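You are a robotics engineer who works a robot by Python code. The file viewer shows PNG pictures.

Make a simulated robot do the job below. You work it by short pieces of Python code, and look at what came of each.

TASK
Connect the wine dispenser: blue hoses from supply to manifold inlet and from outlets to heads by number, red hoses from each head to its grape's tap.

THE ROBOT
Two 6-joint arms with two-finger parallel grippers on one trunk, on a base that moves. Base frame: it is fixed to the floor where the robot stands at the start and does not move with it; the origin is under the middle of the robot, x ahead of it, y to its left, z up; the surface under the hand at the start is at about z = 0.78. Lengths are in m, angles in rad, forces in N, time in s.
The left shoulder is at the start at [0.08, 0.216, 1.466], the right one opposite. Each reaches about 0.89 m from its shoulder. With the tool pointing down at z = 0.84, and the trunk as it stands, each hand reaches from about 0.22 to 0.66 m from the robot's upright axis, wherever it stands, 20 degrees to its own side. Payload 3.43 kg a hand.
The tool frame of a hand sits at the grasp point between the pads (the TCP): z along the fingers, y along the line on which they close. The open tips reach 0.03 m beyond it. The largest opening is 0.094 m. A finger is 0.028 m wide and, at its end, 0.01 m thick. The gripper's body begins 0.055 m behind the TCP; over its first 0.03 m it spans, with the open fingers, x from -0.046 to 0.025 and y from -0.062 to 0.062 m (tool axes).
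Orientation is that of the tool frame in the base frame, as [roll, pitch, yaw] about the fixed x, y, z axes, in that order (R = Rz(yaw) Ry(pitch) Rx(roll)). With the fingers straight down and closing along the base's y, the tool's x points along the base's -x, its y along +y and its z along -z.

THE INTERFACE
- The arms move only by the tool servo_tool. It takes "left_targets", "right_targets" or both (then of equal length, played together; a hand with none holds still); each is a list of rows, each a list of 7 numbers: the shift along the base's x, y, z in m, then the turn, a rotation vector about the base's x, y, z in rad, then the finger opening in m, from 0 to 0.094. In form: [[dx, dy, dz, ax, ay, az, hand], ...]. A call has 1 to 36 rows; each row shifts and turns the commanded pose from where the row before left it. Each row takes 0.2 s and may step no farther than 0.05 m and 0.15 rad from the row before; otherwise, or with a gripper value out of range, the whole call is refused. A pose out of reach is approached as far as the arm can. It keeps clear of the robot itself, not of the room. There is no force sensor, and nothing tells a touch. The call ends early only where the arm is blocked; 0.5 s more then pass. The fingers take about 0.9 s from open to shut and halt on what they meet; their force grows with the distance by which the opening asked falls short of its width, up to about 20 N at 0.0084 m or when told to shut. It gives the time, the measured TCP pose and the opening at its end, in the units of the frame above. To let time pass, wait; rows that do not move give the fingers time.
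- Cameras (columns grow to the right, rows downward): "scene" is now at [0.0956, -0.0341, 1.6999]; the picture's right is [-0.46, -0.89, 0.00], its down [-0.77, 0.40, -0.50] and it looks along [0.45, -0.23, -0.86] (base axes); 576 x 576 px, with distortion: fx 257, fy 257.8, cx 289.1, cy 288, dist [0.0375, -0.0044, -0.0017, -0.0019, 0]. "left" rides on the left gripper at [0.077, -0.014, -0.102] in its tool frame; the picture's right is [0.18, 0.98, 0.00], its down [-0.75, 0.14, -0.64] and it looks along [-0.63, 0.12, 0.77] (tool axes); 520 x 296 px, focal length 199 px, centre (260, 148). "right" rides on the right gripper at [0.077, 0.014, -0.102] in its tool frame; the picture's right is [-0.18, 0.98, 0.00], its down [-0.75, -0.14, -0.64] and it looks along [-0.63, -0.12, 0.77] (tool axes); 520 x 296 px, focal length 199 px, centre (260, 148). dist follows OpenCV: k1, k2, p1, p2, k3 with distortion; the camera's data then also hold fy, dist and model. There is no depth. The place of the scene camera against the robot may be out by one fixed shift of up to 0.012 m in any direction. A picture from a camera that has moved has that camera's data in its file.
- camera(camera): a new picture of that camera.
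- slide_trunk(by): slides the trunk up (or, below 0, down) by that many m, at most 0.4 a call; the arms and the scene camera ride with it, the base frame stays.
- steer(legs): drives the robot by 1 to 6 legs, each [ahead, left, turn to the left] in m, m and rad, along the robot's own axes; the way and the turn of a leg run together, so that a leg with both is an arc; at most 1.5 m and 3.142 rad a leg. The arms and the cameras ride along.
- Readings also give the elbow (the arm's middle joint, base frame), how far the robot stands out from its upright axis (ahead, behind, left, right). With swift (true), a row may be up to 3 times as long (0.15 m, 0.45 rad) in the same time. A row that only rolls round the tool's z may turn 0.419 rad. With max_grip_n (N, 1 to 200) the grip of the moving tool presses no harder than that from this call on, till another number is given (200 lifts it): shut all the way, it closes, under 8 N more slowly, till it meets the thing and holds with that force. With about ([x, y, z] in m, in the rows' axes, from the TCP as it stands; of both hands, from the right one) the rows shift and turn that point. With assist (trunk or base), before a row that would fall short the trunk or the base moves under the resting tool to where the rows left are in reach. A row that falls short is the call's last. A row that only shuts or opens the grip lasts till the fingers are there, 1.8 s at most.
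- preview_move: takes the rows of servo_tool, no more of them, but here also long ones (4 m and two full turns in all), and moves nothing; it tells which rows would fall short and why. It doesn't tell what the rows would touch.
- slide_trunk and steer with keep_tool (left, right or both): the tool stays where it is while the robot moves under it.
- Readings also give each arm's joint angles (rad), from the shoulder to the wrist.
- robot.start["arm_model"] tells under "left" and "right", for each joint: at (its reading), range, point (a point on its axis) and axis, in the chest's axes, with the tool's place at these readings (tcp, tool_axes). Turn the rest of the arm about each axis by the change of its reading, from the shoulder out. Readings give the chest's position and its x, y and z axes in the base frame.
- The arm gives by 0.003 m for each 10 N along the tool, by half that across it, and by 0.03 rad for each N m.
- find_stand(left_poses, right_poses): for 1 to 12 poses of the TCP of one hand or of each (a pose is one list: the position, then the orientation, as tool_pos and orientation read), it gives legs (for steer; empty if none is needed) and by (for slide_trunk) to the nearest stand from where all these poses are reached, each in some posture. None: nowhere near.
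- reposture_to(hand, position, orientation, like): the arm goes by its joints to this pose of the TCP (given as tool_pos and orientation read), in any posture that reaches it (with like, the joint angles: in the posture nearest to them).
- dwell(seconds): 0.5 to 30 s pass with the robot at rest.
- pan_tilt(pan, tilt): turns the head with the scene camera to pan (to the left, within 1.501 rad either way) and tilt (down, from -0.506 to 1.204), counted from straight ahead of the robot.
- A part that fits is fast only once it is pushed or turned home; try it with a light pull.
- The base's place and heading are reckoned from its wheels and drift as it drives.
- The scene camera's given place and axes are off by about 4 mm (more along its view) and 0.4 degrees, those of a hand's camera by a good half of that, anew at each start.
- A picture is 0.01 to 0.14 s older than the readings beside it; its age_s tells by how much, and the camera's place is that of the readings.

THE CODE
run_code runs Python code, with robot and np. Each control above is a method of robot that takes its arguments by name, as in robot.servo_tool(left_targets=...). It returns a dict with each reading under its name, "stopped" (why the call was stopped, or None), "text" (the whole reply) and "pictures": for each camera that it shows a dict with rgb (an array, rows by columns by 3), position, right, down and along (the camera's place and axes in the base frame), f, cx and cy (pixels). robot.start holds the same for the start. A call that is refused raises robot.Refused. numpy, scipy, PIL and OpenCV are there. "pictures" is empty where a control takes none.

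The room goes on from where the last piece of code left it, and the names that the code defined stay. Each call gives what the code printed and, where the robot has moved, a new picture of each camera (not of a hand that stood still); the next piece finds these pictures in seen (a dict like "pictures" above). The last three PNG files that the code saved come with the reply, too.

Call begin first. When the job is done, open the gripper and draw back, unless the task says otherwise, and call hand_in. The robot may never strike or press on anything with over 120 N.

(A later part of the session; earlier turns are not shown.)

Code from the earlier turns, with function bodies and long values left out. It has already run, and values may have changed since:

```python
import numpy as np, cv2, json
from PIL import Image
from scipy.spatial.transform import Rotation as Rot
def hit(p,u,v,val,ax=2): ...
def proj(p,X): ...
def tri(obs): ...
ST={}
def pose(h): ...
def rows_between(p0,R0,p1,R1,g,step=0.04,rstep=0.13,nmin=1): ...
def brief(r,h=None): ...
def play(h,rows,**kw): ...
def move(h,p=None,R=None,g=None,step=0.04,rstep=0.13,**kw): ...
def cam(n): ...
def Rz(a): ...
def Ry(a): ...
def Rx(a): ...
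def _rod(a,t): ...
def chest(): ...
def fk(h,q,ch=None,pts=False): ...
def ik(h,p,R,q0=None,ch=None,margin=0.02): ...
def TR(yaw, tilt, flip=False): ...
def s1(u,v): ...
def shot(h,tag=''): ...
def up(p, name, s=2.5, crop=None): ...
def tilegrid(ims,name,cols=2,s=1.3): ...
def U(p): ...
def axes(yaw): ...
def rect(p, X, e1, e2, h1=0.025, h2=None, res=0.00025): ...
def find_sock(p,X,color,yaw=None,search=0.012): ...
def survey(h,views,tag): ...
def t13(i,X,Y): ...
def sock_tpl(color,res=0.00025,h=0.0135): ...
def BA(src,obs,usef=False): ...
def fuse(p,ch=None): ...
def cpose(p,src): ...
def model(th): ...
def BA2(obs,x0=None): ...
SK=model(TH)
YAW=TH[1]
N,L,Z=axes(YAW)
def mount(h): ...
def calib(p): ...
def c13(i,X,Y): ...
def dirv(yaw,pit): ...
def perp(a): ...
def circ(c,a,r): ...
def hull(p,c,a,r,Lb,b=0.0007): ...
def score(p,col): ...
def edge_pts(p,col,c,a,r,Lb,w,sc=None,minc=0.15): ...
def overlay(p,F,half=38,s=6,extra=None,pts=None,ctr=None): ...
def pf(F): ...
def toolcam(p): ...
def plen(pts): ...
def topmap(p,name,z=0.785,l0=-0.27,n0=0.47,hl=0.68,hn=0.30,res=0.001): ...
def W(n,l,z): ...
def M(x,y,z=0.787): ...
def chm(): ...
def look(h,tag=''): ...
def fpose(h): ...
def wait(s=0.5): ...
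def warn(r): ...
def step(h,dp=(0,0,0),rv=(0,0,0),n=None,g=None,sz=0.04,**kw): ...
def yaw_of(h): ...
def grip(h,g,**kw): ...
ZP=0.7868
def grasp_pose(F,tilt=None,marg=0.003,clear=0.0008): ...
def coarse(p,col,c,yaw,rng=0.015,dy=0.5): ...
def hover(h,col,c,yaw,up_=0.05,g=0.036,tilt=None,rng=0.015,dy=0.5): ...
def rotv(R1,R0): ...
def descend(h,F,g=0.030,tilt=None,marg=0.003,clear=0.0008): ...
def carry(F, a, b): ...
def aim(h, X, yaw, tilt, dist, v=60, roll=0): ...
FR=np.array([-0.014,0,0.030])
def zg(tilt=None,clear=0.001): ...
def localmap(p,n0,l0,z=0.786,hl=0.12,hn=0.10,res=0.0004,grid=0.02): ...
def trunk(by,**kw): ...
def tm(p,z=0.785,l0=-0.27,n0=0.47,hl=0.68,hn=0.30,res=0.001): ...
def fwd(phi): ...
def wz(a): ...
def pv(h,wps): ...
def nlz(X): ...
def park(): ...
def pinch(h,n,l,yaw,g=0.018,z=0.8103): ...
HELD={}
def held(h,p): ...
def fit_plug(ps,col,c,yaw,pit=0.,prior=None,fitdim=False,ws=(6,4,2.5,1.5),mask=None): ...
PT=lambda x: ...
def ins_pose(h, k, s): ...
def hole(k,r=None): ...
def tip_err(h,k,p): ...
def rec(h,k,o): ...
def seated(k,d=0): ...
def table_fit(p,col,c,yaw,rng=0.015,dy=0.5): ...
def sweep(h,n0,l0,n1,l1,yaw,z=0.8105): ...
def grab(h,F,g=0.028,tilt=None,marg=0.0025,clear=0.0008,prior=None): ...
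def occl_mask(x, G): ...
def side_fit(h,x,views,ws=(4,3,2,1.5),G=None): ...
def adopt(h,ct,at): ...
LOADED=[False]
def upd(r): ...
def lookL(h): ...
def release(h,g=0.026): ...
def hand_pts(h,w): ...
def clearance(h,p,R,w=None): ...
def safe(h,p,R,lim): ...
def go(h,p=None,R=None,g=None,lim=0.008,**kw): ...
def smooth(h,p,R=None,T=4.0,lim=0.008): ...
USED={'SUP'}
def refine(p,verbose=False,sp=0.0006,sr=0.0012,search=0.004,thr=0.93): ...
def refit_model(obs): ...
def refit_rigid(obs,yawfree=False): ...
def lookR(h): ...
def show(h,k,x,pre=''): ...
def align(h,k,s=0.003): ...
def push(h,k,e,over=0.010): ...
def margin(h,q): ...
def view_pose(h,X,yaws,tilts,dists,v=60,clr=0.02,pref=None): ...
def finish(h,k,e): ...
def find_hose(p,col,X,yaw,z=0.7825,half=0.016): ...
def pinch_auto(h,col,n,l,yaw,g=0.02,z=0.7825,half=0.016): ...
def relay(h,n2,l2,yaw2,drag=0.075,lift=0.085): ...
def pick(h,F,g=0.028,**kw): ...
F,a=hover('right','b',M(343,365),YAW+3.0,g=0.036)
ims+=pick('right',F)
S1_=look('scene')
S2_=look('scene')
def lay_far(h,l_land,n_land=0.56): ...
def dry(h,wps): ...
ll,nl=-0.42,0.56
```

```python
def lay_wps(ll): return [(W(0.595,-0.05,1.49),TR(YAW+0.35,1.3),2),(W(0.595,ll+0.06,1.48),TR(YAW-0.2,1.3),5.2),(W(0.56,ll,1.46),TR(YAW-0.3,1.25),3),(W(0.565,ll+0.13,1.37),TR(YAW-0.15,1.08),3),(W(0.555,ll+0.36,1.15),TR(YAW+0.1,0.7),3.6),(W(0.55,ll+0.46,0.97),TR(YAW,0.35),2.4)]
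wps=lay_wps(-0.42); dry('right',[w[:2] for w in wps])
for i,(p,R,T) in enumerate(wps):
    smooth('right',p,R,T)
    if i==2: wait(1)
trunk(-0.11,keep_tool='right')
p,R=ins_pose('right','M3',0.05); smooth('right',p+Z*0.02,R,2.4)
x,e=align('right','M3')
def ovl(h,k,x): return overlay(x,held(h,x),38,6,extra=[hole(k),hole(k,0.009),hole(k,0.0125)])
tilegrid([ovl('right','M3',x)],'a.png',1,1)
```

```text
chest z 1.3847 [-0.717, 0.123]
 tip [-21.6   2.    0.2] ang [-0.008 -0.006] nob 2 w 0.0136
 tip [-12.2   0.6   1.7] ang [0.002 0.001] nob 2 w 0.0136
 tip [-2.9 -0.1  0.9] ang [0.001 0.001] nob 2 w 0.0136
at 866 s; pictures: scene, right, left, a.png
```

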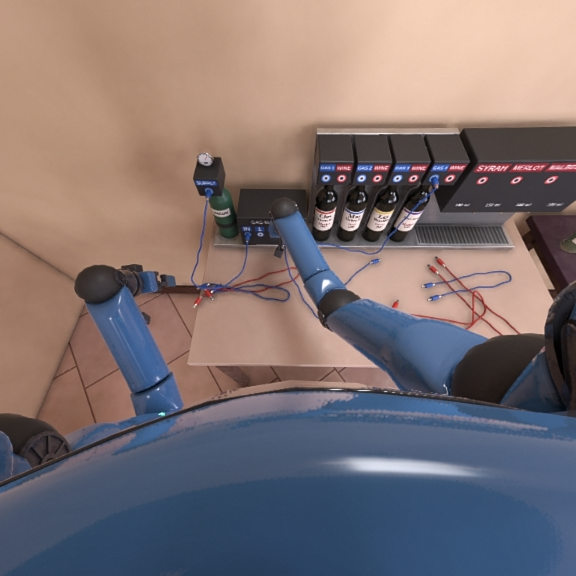

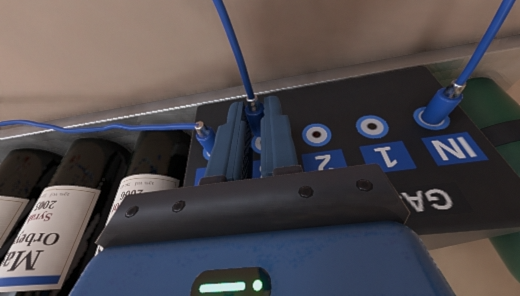

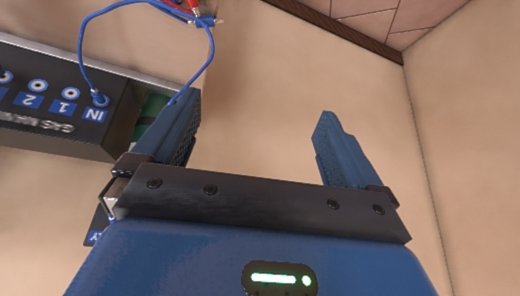

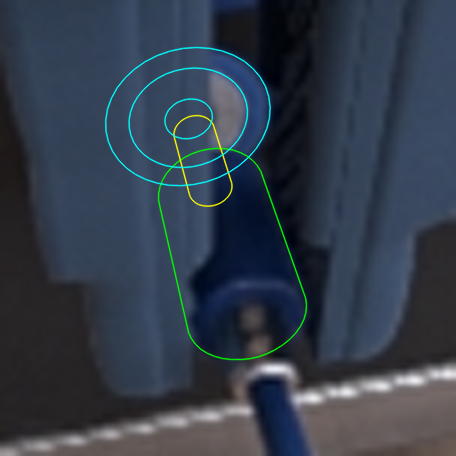

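```python
ok,ims=finish('right','M3',e); tilegrid(ims,'a.png',2,1)
if ok:
    go('right',W(0.50,-0.05,1.02),TR(YAW-0.1,0.5)); go('right',W(0.45,-0.45,1.05),TR(YAW-0.3,0.55))
    go('right',W(0.36,-0.66,1.05),TR(-0.6,0.6)); S=look('scene'); Image.fromarray(tm(S)).save('b.png')
```

```text
cmd 3.0 lean -0.3 tip [ 3.6 -0.8  0.3] ang [0.004 0.   ] nob 2 w 0.0136
cmd 7.5 lean -0.6 tip [ 6.6 -0.1  0.3] ang [0.005 0.001] nob 2 w 0.0136
cmd 16.0 lean -1.6 tip [10.8 -0.1  0.5] ang [ 0.001 -0.006] nob 2 w 0.0136
cmd 25.5 lean -4.0 tip [16.  -0.   0.1] ang [ 0.003 -0.014] nob 2 w 0.0136
cmd 12.0 lean 1.1 tip [15.7 -0.1  0.4] ang [0.003 0.013] nob 2 w 0.0136
cmd 22.0 lean -3.3 tip [15.7 -0.1  0.3] ang [ 0.003 -0.005] nob 2 w 0.0136
cmd 16.5 lean -0.9 tip [15.7 -0.1  0.4] ang [0.002 0.001] nob 2 w 0.0136
OK
at 887 s; pictures: scene, right, a.png, b.png
```

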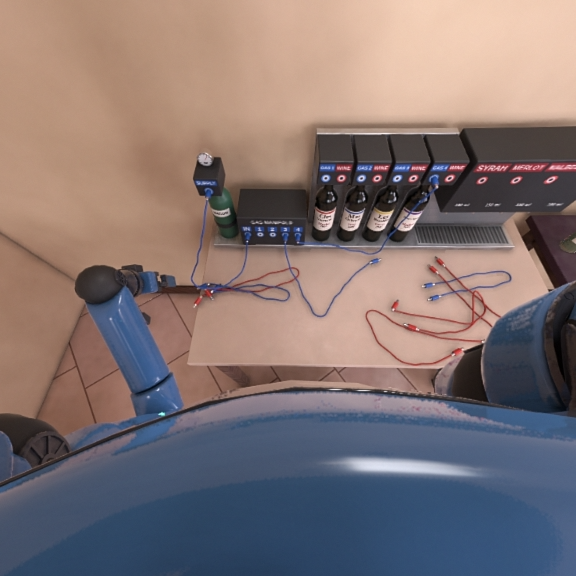

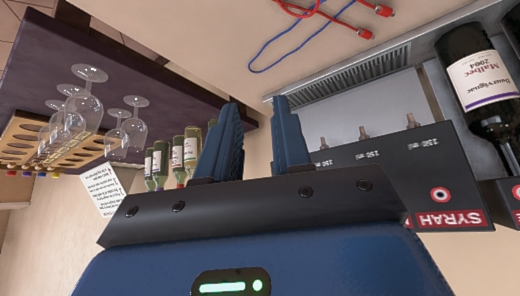

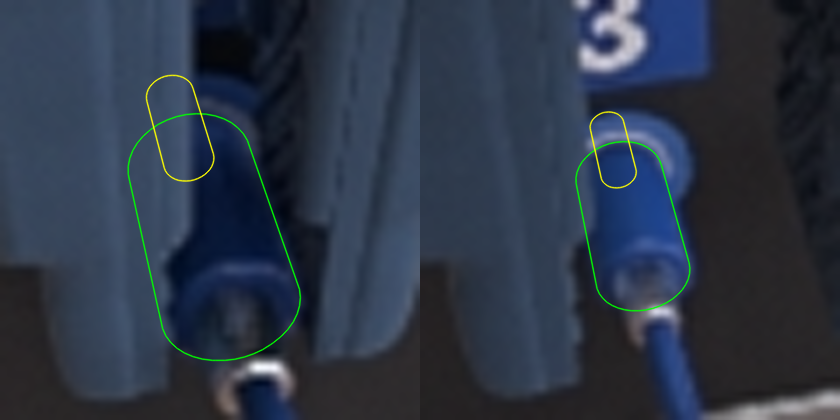

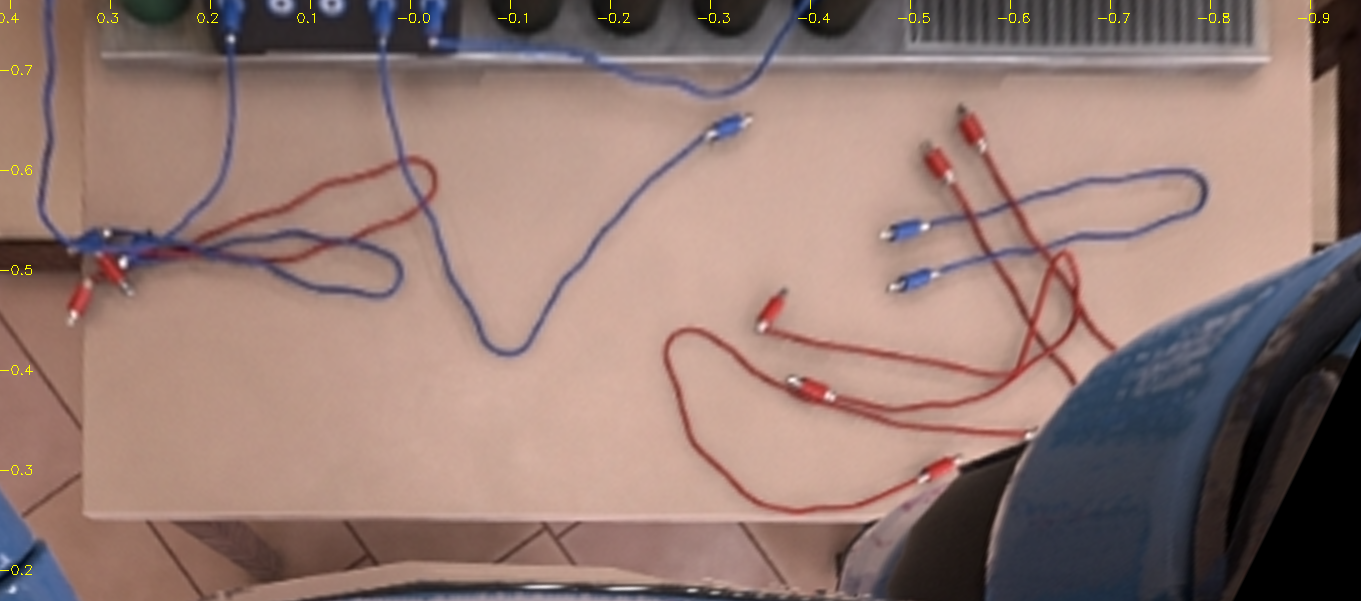

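```python
trunk(0.07)
go('right',W(0.48,-0.25,0.98),TR(YAW-0.7,0.2))
X,y=pinch_auto('right','b',0.545,-0.202,YAW-0.72)
step('right',Z*0.004); smooth('right',W(0.43,-0.135,0.814),TR(YAW-0.75,0),2.4,lim=0); grip('right',0.026); step('right',Z*0.06,n=2); wait(0.5)
F,a=hover('right','b',W(0.535,-0.243,ZP),YAW-0.8,g=0.05,rng=0.025,up_=0.06); tilegrid([overlay(a,F,60,5)],'a.png',1,1)
```

```text
chest z 1.4556 [-0.787, 0.053]
hose [ 0.5445 -0.2026  0.7825] yaw -0.9 score 0.3 dev 0.0005
w 0.0041
c [ 0.4917 -0.3331  0.7868] yaw -1.276 pit -0.001 r 0.0073 L 0.0256 n 65 med 0.08
at 907 s; pictures: scene, right, left, a.png
```

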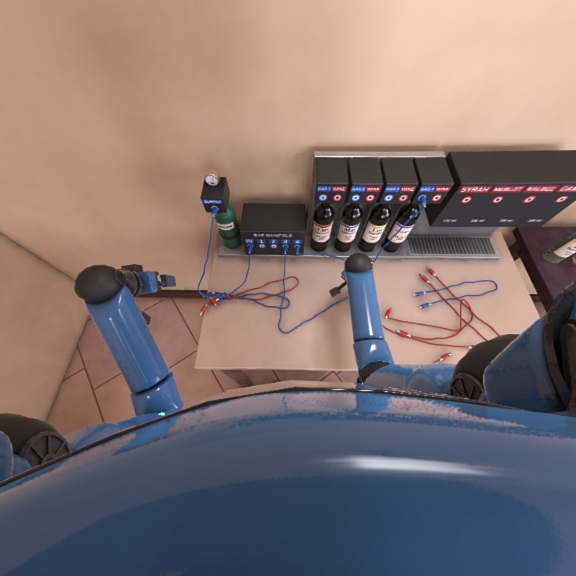

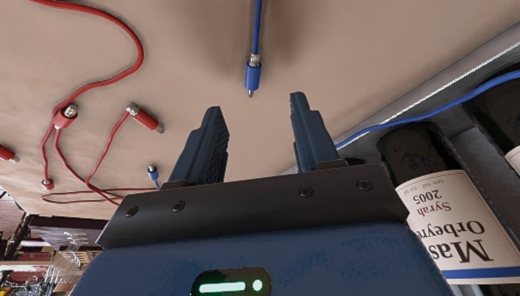

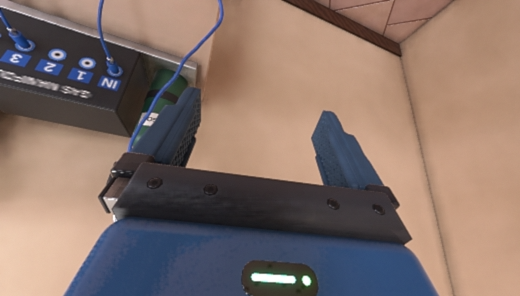

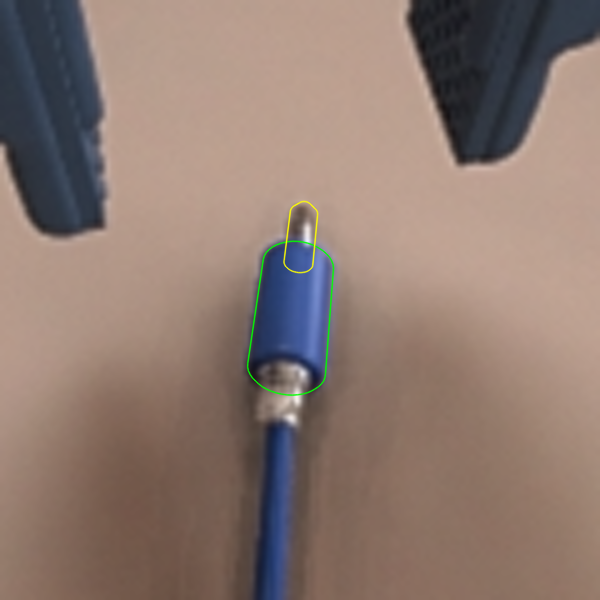

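```python
chT=(chm()[0]*[1,1,0]+Z*1.505,chm()[1])
for h in['right','left']:
  for k in['G3','G2','G1','W1','W2']:
    o=[]
    for t in(0.3,0.36,0.42):
        R=TR(YAW,t); q,e=ik(h,SK[k]-N*0.062+Z*0.026,R,np.array([0.1 if h=='right' else -0.7,0.5,0,1.6,0,-1.7,0]),chT,margin=-0.3); q2,e2=ik(h,SK[k]-N*0.012+Z*0.026,R,q,chT,margin=0); o.append((round(q[5],2),round(q2[0],2),round(q2[3],2),round(e2,3)))
    print(h,k,[tuple(map(float,x)) for x in o])
```

```text
right G3 [(-1.85, 0.34, 1.47, 0.0), (-1.79, 0.34, 1.52, 0.0), (-1.74, 0.35, 1.56, 0.0)]
right G2 [(-1.86, 0.15, 1.51, 0.0), (-1.8, 0.15, 1.56, 0.0), (-1.75, 0.15, 1.6, 0.0)]
right G1 [(-1.84, -0.04, 1.46, 0.0), (-1.79, -0.05, 1.51, 0.0), (-1.74, -0.05, 1.55, 0.0)]
right W1 [(-1.85, 0.04, 1.5, 0.0), (-1.8, 0.04, 1.54, 0.0), (-1.74, 0.04, 1.59, 0.0)]
right W2 [(-1.85, 0.23, 1.51, 0.0), (-1.8, 0.23, 1.55, 0.0), (-1.74, 0.24, 1.6, 0.0)]
left G3 [(-1.12, -0.88, 0.22, 0.102), (-1.08, -0.89, 0.22, 0.096), (-1.05, -0.9, 0.22, 0.091)]
left G2 [(-1.18, -0.78, 0.22, 0.05), (-1.14, -0.79, 0.22, 0.043), (-1.1, -0.8, 0.22, 0.037)]
left G1 [(-1.51, -0.66, 0.22, 0.005), (-1.49, -0.67, 0.4, 0.0), (-1.46, -0.68, 0.58, 0.0)]
left W1 [(-1.39, -0.71, 0.22, 0.024), (-1.39, -0.72, 0.22, 0.016), (-1.38, -0.73, 0.22, 0.01)]
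left W2 [(-1.15, -0.82, 0.22, 0.072), (-1.12, -0.83, 0.22, 0.066), (-1.08, -0.84, 0.22, 0.06)]
at 907 s; pictures: none, as the robot has not moved
```

```python
def release(h,g=0.026):
    grip(h,g); step(h,-N*0.010+Z*0.032,n=4); step(h,-N*0.04+Z*0.015,-L*0.2); wait(0.5); return look(h)
def trunk_to(z,**kw):
    d=z-chm()[0][2]
    if abs(d)>0.004: trunk(float(d),**kw)
def to_head(h,k):
    l=SK[k]@L; smooth(h,W(0.56,l,1.02),TR(YAW,0.4),2.6,lim=0); trunk_to(1.504,keep_tool=h)
    p,R=ins_pose(h,k,0.05); smooth(h,p,R,2.6); return align(h,k)
ims=pick('right',F); x,e=to_head('right','G3'); ims.append(ovl('right','G3',x)); tilegrid(ims,'a.png',3,1)
```

```text
c [ 0.4915 -0.332   0.7868] yaw -1.280 pit -0.001 r 0.0073 L 0.0256 n 69 med 0.09
c [ 0.4912 -0.3324  0.7868] yaw -1.276 pit -0.001 r 0.0073 L 0.0256 n 71 med 0.10
err [0.0009 0.0011 0.005 ]
err [-0.0018 -0.0005 -0.0001]
c [ 0.4907 -0.333   0.7868] yaw -1.292 pit 0.000 r 0.0073 L 0.0256 n 72 med 0.21
w 0.0139 ct [-0.0042  0.0013  0.0288] at [-0.9545 -0.0113  0.2981]
w 0.0139
chest z 1.5028 [-0.836, 0.004]
 tip [-23.5   2.1   0.1] ang [-0.001 -0.002] nob 6 w 0.0139
 tip [-12.4   0.1   0.2] ang [-0.001 -0.001] nob 5 w 0.0139
 tip [-2.3 -0.8  0.5] ang [-0.001 -0.   ] nob 5 w 0.0139
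at 929 s; pictures: scene, right, left, a.png
```

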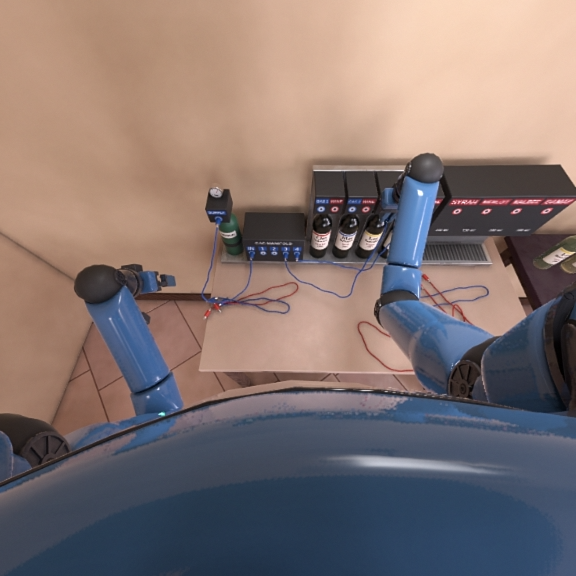

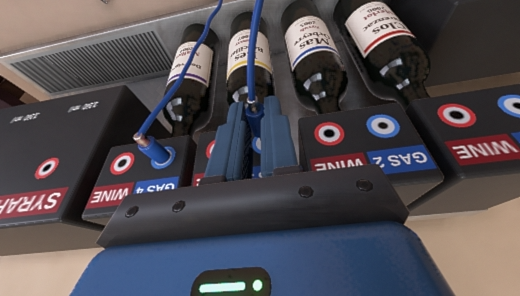

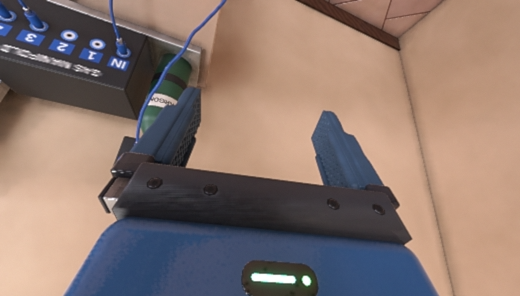

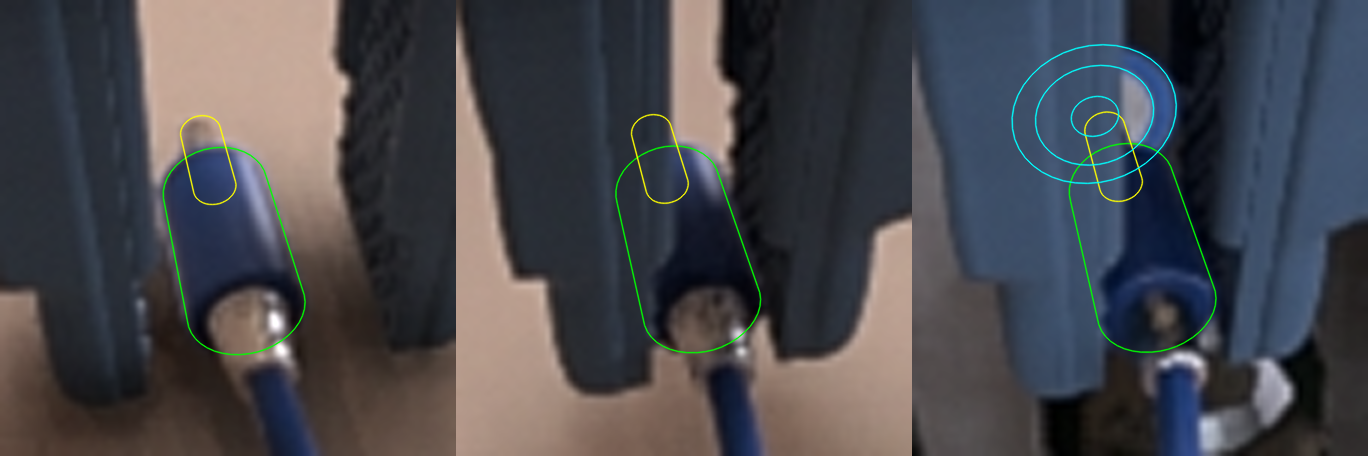

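```python
ok,ims=finish('right','G3',e); tilegrid(ims,'a.png',2,1)
if ok:
    go('right',W(0.52,-0.35,1.14),TR(YAW,0.7)); go('right',W(0.36,-0.66,1.05),TR(-0.6,0.6))
    go('left',W(0.42,0.22,0.97),TR(YAW,0.3),g=0.094); go('left',W(0.44,0.20,0.90),TR(YAW,0.1)); l1=look('left')
    go('left',W(0.45,0.09,0.89),TR(YAW+0.2,0.0)); l2=look('left')
    S=look('scene'); tilegrid([U(l1)[90:],U(l2)[90:]],'c.png',1,2.4)
```

```text
cmd 3.0 lean -0.1 tip [3.  0.1 0.1] ang [-0.001 -0.001] nob 5 w 0.0139
cmd 7.5 lean 0.3 tip [5.7 0.  0.2] ang [-0.004 -0.004] nob 5 w 0.0139
cmd 16.0 lean -1.8 tip [10.9 -0.1  0.2] ang [-0.001 -0.012] nob 5 w 0.0139
cmd 25.5 lean -4.9 tip [16.  -0.1  0.1] ang [ 0.002 -0.02 ] nob 5 w 0.0139
cmd 12.0 lean 3.3 tip [16.  -0.1  0.3] ang [0.002 0.008] nob 5 w 0.0139
cmd 22.0 lean -2.5 tip [16.  -0.1  0.2] ang [ 0.001 -0.009] nob 5 w 0.0139
cmd 16.5 lean 0.2 tip [16.  -0.1  0.2] ang [-0.    -0.002] nob 5 w 0.0139
OK
at 955 s; pictures: scene, right, left, a.png, c.png
```

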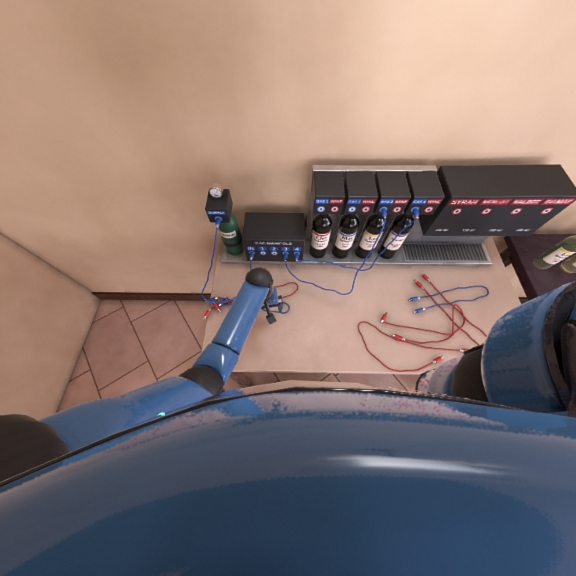

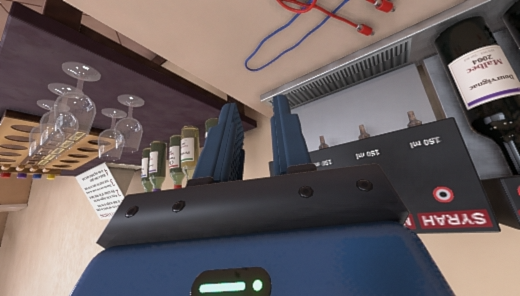

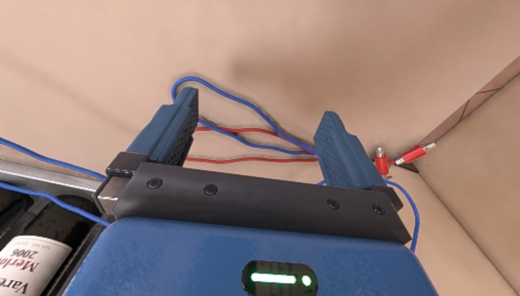

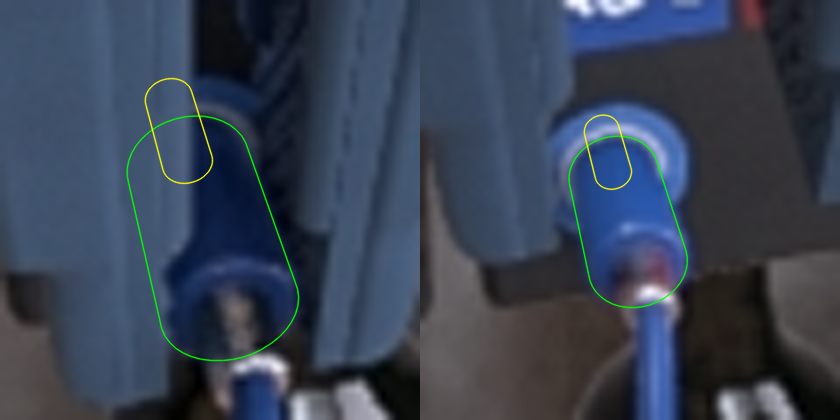

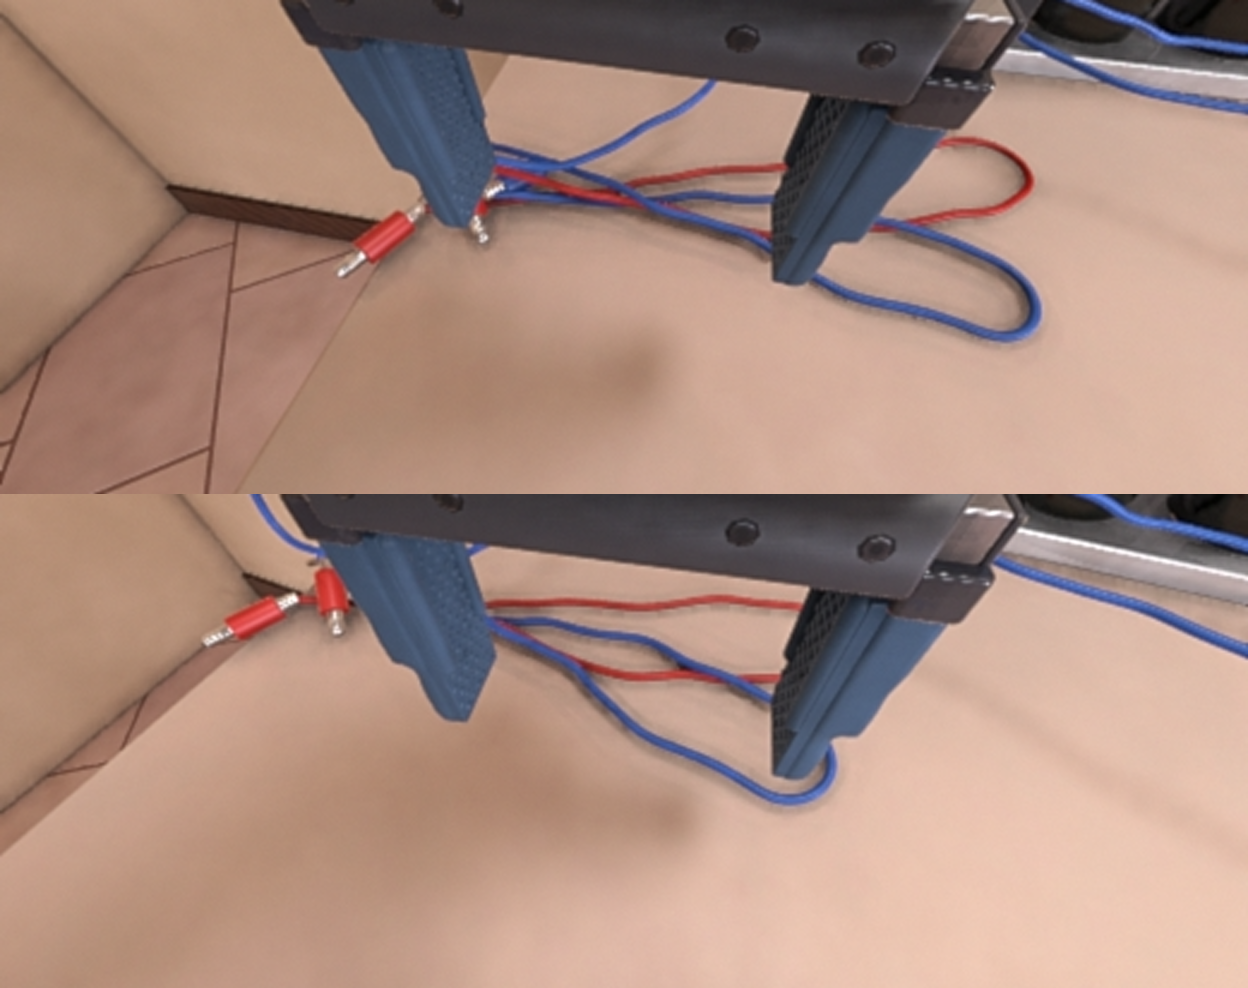

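```python
go('left',W(0.47,0.08,0.89),TR(YAW-1.0,0.0),g=0.034)
X,y=pinch_auto('left','b',0.479,0.085,YAW-1.85)
step('left',Z*0.015); smooth('left',W(0.42,-0.05,0.85),T=3,lim=0); S1_=look('scene')
smooth('left',W(0.43,-0.02,1.05),fwd(0.5)@fpose('left')[1],T=3)
p,R=view_pose('right',W(0.46,0.1,0.86),YAW+np.array([0.8,1.0,1.2]),[0.7,0.9],[0.42,0.46],v=70)
go('right',W(0.40,-0.42,1.05),TR(YAW+0.4,0.7),g=0.094); go('right',p,R); a=look('right'); up(a,'a.png',2.2)
```

```text
hose [0.4835 0.0837 0.7825] yaw -1.85 score 0.27 dev 0.0006
w 0.0039
view [0.25 0.64 0.9  0.42] [ 0.2705 -0.0829  1.0007] [ 0.0987 -0.8706  0.      2.1961  0.8514 -0.7781 -1.199 ]
!! ["right hand out of reach, approached as far as the arm can: row 2 (row 2: the arm would meet the robot's body; short by 0.019 m and 0.017 rad)"]
Traceback (most recent call last):
  File "code100", line 7, in <module>
    go('right',W(0.40,-0.42,1.05),TR(YAW+0.4,0.7),g=0.094); go('right',p,R); a=look('right'); up(a,'a.png',2.2)
                                                            ~~^^^^^^^^^^^^^
  File "code66", line 23, in go
    p0,R0_=fpose(h); safe(h,p0 if p is None else p,R0_ if R is None else R,lim); return _go(h,p,R,g,**kw)
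                                                                                        ~~~^^^^^^^^^^^^^^
  File "code24", line 42, in go
    if warn(r): raise RuntimeError('move fell short')
                ^^^^^^^^^^^^^^^^^^^^^^^^^^^^^^^^^^^^^
RuntimeError: move fell short
at 977 s; pictures: scene, right, left
```

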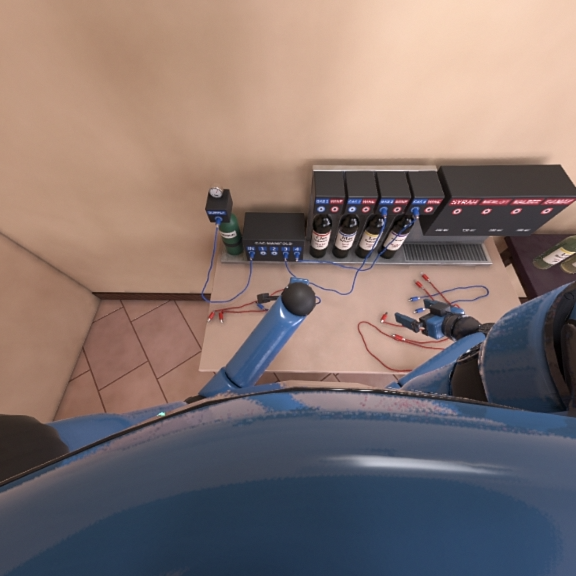

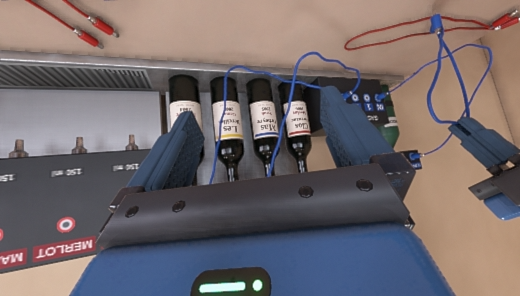

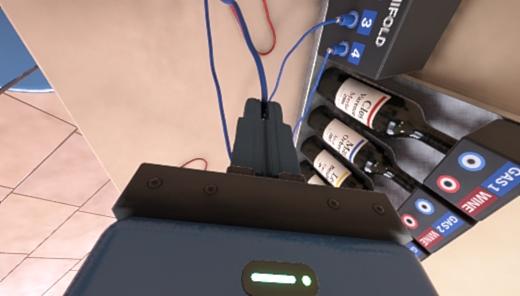

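```python
wait(0.5); go('right',W(0.44,-0.36,1.05),TR(YAW+1.0,0.75)); a=look('right')
smooth('left',W(0.45,0.0,1.20),fwd(0.4)@fpose('left')[1],T=3); b=look('right')
tilegrid([U(x)[100:296,110:410] for x in(a,b)],'a.png',2,2.2)
```

```text
at 985 s; pictures: scene, right, left, a.png
```

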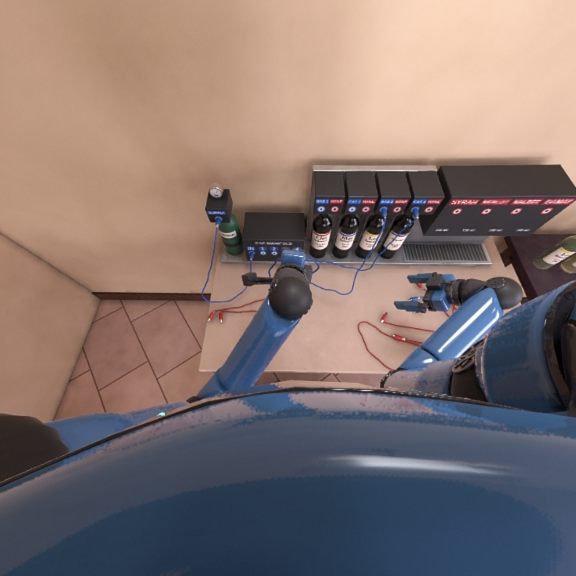

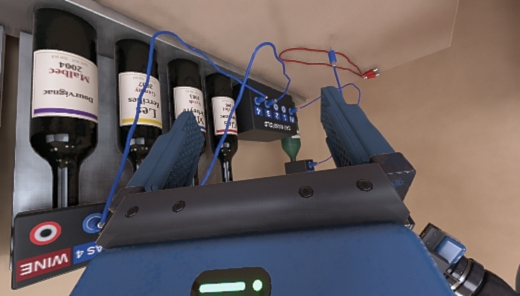

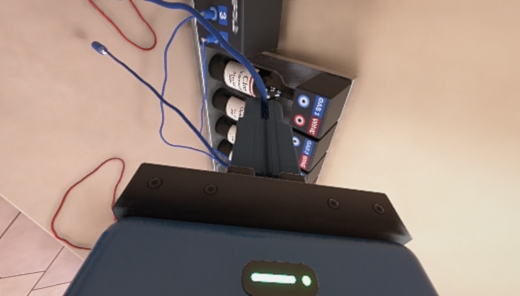

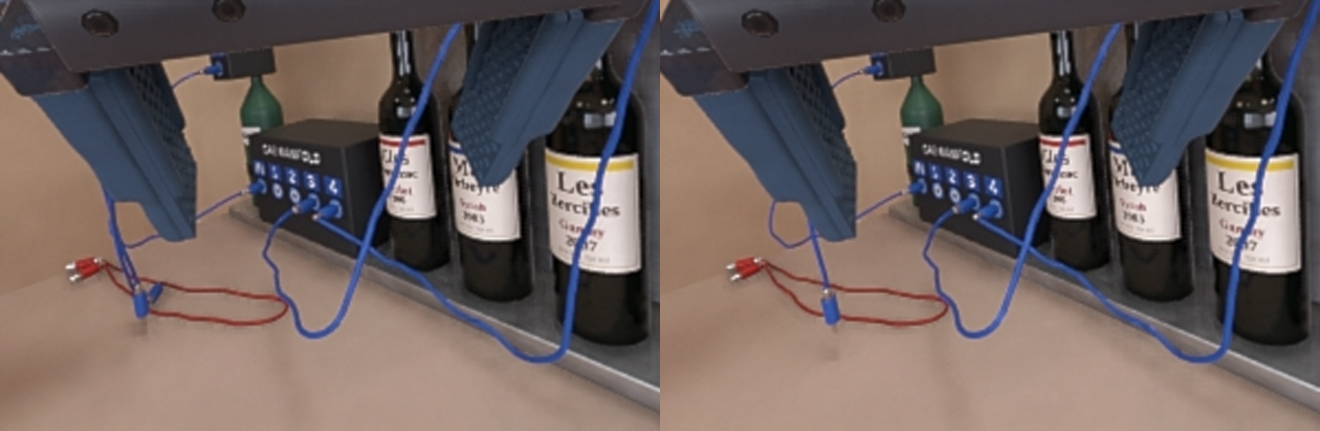

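```python
go('right',W(0.38,-0.55,1.06),TR(YAW,0.6),g=0.034); go('right',W(0.36,-0.66,1.05),TR(-0.6,0.6))
Rb=TR(YAW-1.7,0)
smooth('left',W(0.49,-0.17,1.20),wz(-0.3)@fwd(0.8)@Rb,T=3.6); wait(1)
smooth('left',W(0.47,-0.13,1.13),wz(-0.3)@fwd(0.6)@Rb,T=2)
smooth('left',W(0.39,0.0,0.95),fwd(0.15)@Rb,T=3)
smooth('left',W(0.37,0.02,0.822),Rb,T=3,lim=0); grip('left',0.034); step('left',Z*0.10); wait(0.5)
go('left',W(0.38,0.2,0.98),TR(YAW-0.2,0.3)); go('left',W(0.40,0.46,1.0),TR(YAW+0.6,0.45))
S=look('scene'); Image.fromarray(tm(S)).save('b.png')
```

```text
!! ["left hand out of reach, approached as far as the arm can: row 12 (row 12: the arm would meet the robot's body; short by 0.017 m and 0.035 rad)"]
Traceback (most recent call last):
  File "code102", line 4, in <module>
    smooth('left',W(0.49,-0.17,1.20),wz(-0.3)@fwd(0.8)@Rb,T=3.6); wait(1)
    ~~~~~~^^^^^^^^^^^^^^^^^^^^^^^^^^^^^^^^^^^^^^^^^^^^^^^^^^^^^^
  File "code66", line 25, in smooth
    safe(h,p,fpose(h)[1] if R is None else R,lim); return _smooth(h,p,R,T)
                                                          ~~~~~~~^^^^^^^^^
  File "code50", line 11, in smooth
    if warn(r): raise RuntimeError('move fell short')
                ^^^^^^^^^^^^^^^^^^^^^^^^^^^^^^^^^^^^^
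RuntimeError: move fell short
at 996 s; pictures: scene, right, left
```

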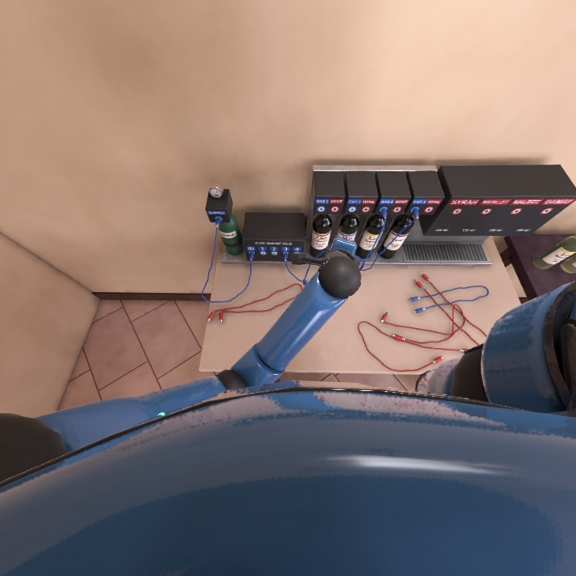

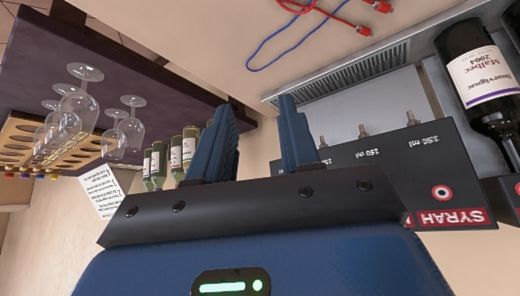

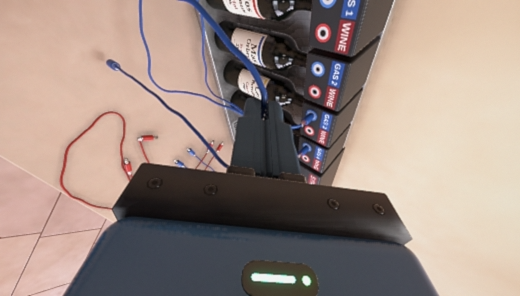

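```python
wait(1.5); print(nlz(fpose('left')[0]),ST['left_joint angles'])
smooth('left',W(0.47,-0.10,1.12),wz(-0.3)@fwd(0.6)@Rb,T=2)
smooth('left',W(0.40,0.01,0.95),fwd(0.15)@Rb,T=3)
smooth('left',W(0.38,0.03,0.822),Rb,T=3,lim=0); grip('left',0.034); step('left',Z*0.10); wait(0.5)
go('left',W(0.38,0.2,0.98),TR(YAW-0.2,0.3)); go('left',W(0.40,0.46,1.0),TR(YAW+0.6,0.45))
S=look('scene'); Image.fromarray(tm(S)).save('b.png')
```

```text
[ 0.4752 -0.1186  1.1989] [-0.995, 0.316, 0.0, 1.922, -0.45, -1.515, -1.218]
at 1021 s; pictures: scene, left, b.png
```

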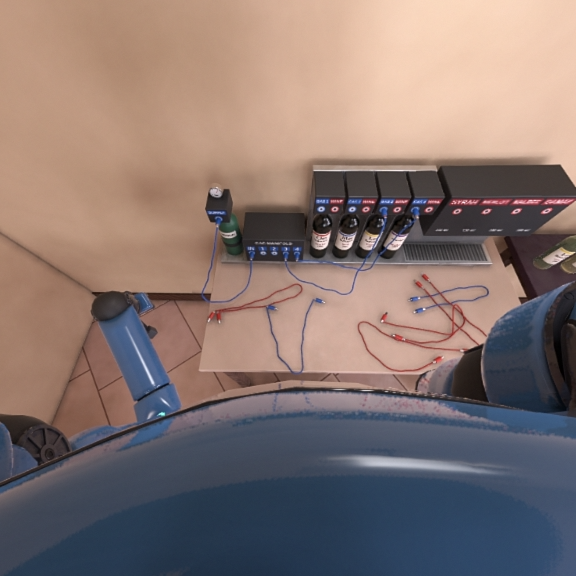

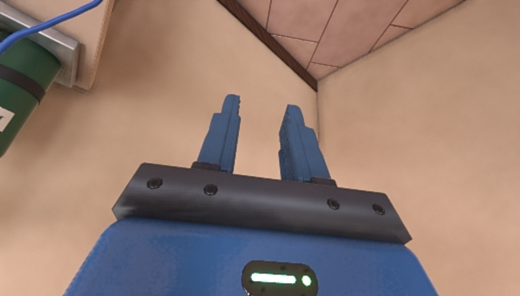

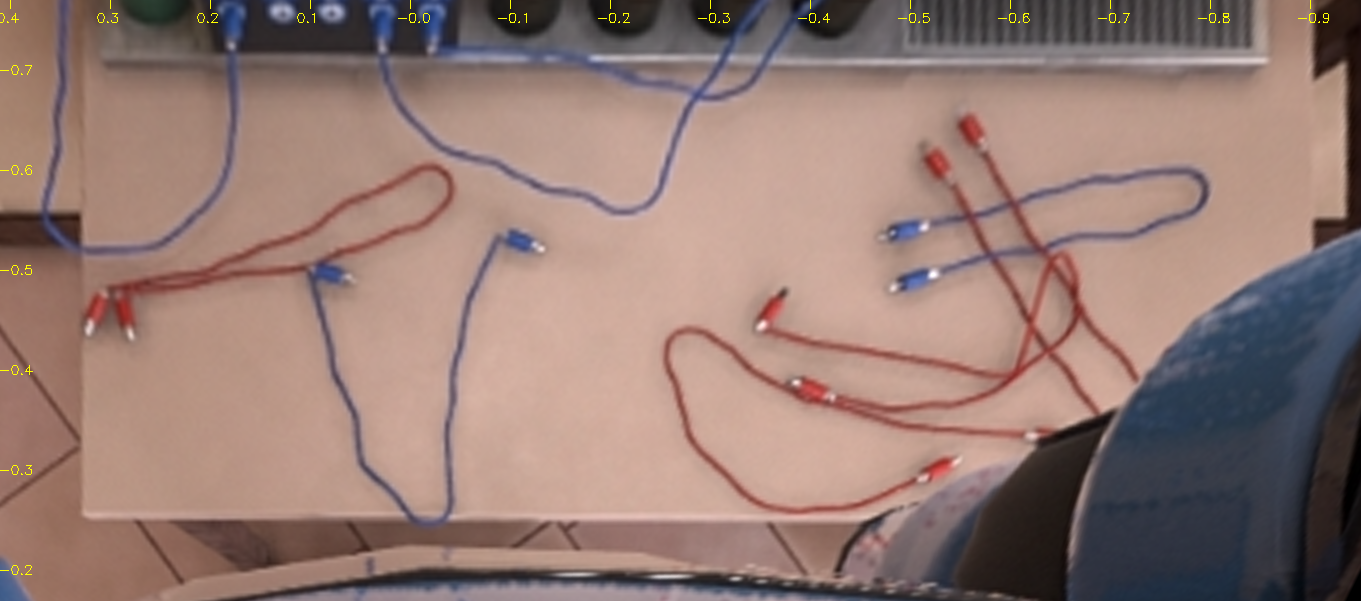

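```python
trunk_to(1.47)
go('right',W(0.44,-0.3,1.0),TR(YAW-0.9,0.3)); go('right',W(0.47,-0.10,0.93),TR(YAW-1.75,0.3))
F,a=hover('right','b',M(520,241),YAW-1.81,g=0.036); ims=[overlay(a,F)]
assert F['med']<0.3 and F['n']>55
ims+=pick('right',F,g=0.026)[1:]
smooth('right',W(0.48,-0.12,0.95),TR(YAW-1.0,0.3),2,lim=0)
x,e=to_head('right','G2'); ims.append(ovl('right','G2',x)); tilegrid(ims,'a.png',3,1)
```

```text
chest z 1.4726 [-0.803, 0.037]
c [ 0.5043 -0.1982  0.7868] yaw -2.079 pit -0.001 r 0.0073 L 0.0256 n 66 med 0.12
c [ 0.5047 -0.1979  0.7868] yaw -2.080 pit -0.000 r 0.0073 L 0.0256 n 69 med 0.13
c [ 0.5037 -0.1987  0.7868] yaw -2.079 pit -0.000 r 0.0073 L 0.0256 n 71 med 0.07
err [0.0015 0.0004 0.0058]
err [-0.0021  0.0002 -0.0004]
c [ 0.5046 -0.1977  0.7868] yaw -2.086 pit -0.001 r 0.0073 L 0.0256 n 74 med 0.25
w 0.0134 ct [-0.002   0.0023  0.0278] at [-0.9548 -0.0063  0.2973]
w 0.0134
chest z 1.5039 [-0.835, 0.005]
 tip [-22.3  -0.6  -0.7] ang [-0.003  0.002] nob 3 w 0.0133
 tip [-11.7   0.6   0.3] ang [-0.004  0.002] nob 3 w 0.0133
 tip [-3.4  0.8  0.5] ang [-0.004  0.002] nob 3 w 0.0133
at 1056 s; pictures: scene, right, a.png
```

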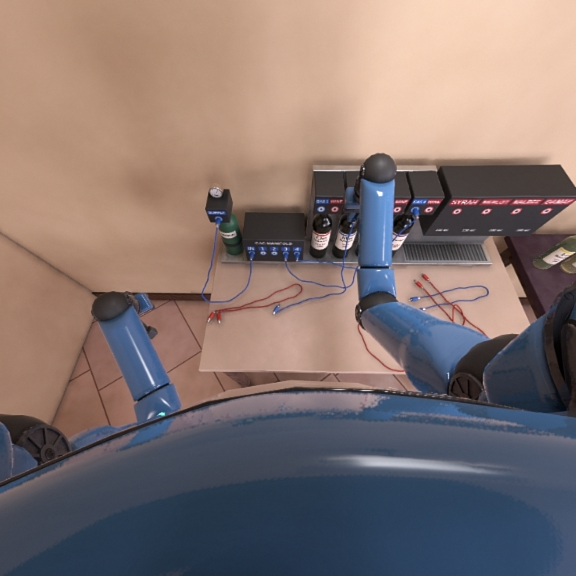

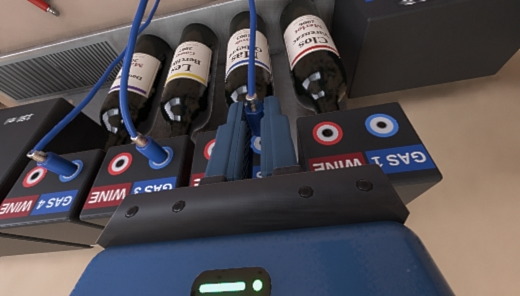

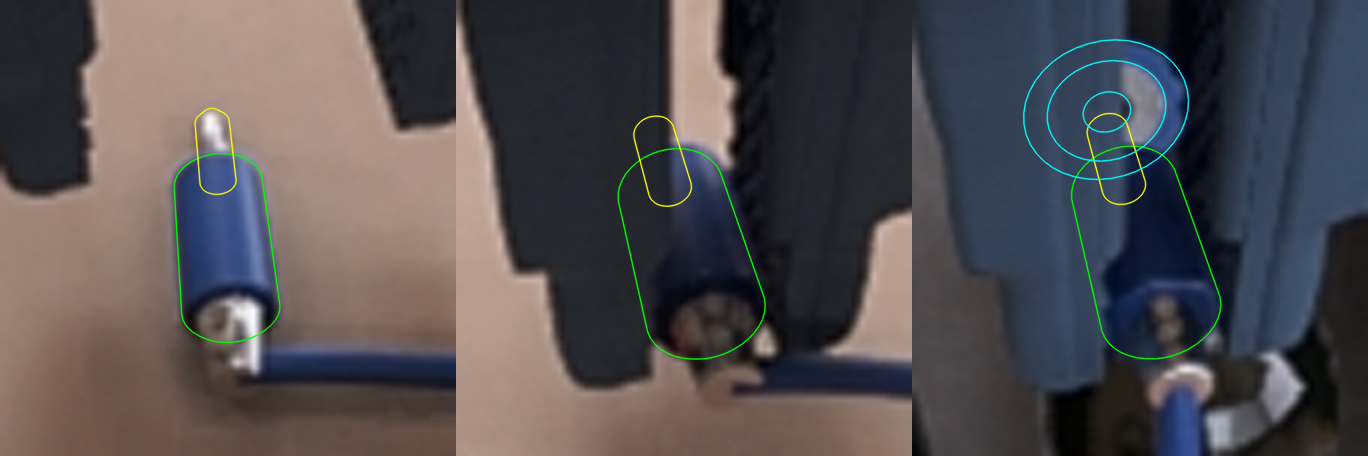

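```python
def front_margin(h):
    H=HELD[h]; return (H['ct']+H['at']*H['L']/2-FR)@H['at']
def reseat(h,k,back=0.004):
    grip(h,0.021); step(h,-N*back,n=2); wait(0.5); w=grip(h,0.0); LOADED[0]=True
    try:
        x=lookR(h); e0=show(h,k,x,'regrip')
        step(h,N*0.010,n=4); wait(0.5); x=lookR(h); e1=show(h,k,x,'press')
        step(h,-N*0.014,n=4); wait(0.5); x=lookR(h); e2=show(h,k,x,'pull')
        step(h,N*0.009,n=3); step(h,-N*0.005,n=2); wait(0.5); x=lookR(h); e3=show(h,k,x,'rest')
    finally: LOADED[0]=False
    print('advance %.1f pull %.1f'%((e1[0]-e0[0])*1000,(e2[0]-e1[0])*1000)); return x
def finish(h,k,e):
    fm=front_margin(h); ok,x=push(h,k,e); print('OK' if ok else 'NOT SEATED','front margin %.1f'%(fm*1000))
    if not ok: return False,[overlay(x,held(h,x),30,9,extra=[hole(k)])]
    if fm<0.0018: x=reseat(h,k)
    release(h); USED.add(k); y=lookR(h)
    return True,[overlay(x,seated(k),30,7),overlay(y,seated(k),30,7)]
ok,ims=finish('right','G2',e); tilegrid(ims,'a.png',2,1)
if ok:
    go('right',W(0.52,-0.30,1.14),TR(YAW,0.7)); go('right',W(0.36,-0.66,1.05),TR(-0.6,0.6)); S=look('scene'); Image.fromarray(tm(S)).save('b.png')
```

```text
cmd 3.0 lean 0.1 tip [2.9 0.  0.1] ang [-0.004  0.002] nob 3 w 0.0133
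cmd 7.5 lean -0.9 tip [ 5.8 -0.2 -0.4] ang [-0.004 -0.004] nob 3 w 0.0134
cmd 16.0 lean -2.6 tip [11.  -0.2 -0.4] ang [-0.004 -0.011] nob 3 w 0.0138
cmd 25.5 lean -5.7 tip [15.7 -0.2 -0.4] ang [-0.004 -0.018] nob 3 w 0.0138
cmd 11.7 lean 1.1 tip [15.5 -0.2 -0.2] ang [-0.004  0.007] nob 3 w 0.0138
cmd 21.7 lean -4.1 tip [15.6 -0.2 -0.3] ang [-0.002 -0.014] nob 3 w 0.0138
cmd 16.2 lean -0.4 tip [15.6 -0.2 -0.3] ang [-0.002 -0.004] nob 3 w 0.0138
OK front margin -0.5
regrip tip [12.1 -0.3 -0.8] ang [-0.    -0.001] nob 3 w 0.014
press tip [12.3 -0.2 -0.9] ang [-0.002 -0.023] nob 3 w 0.014
pull tip [12.  -0.2 -0.7] ang [-0.002  0.006] nob 3 w 0.014
rest tip [12.2 -0.2 -0.7] ang [-0.001 -0.003] nob 3 w 0.014
advance 0.2 pull -0.3
at 1086 s; pictures: scene, right, a.png, b.png
```

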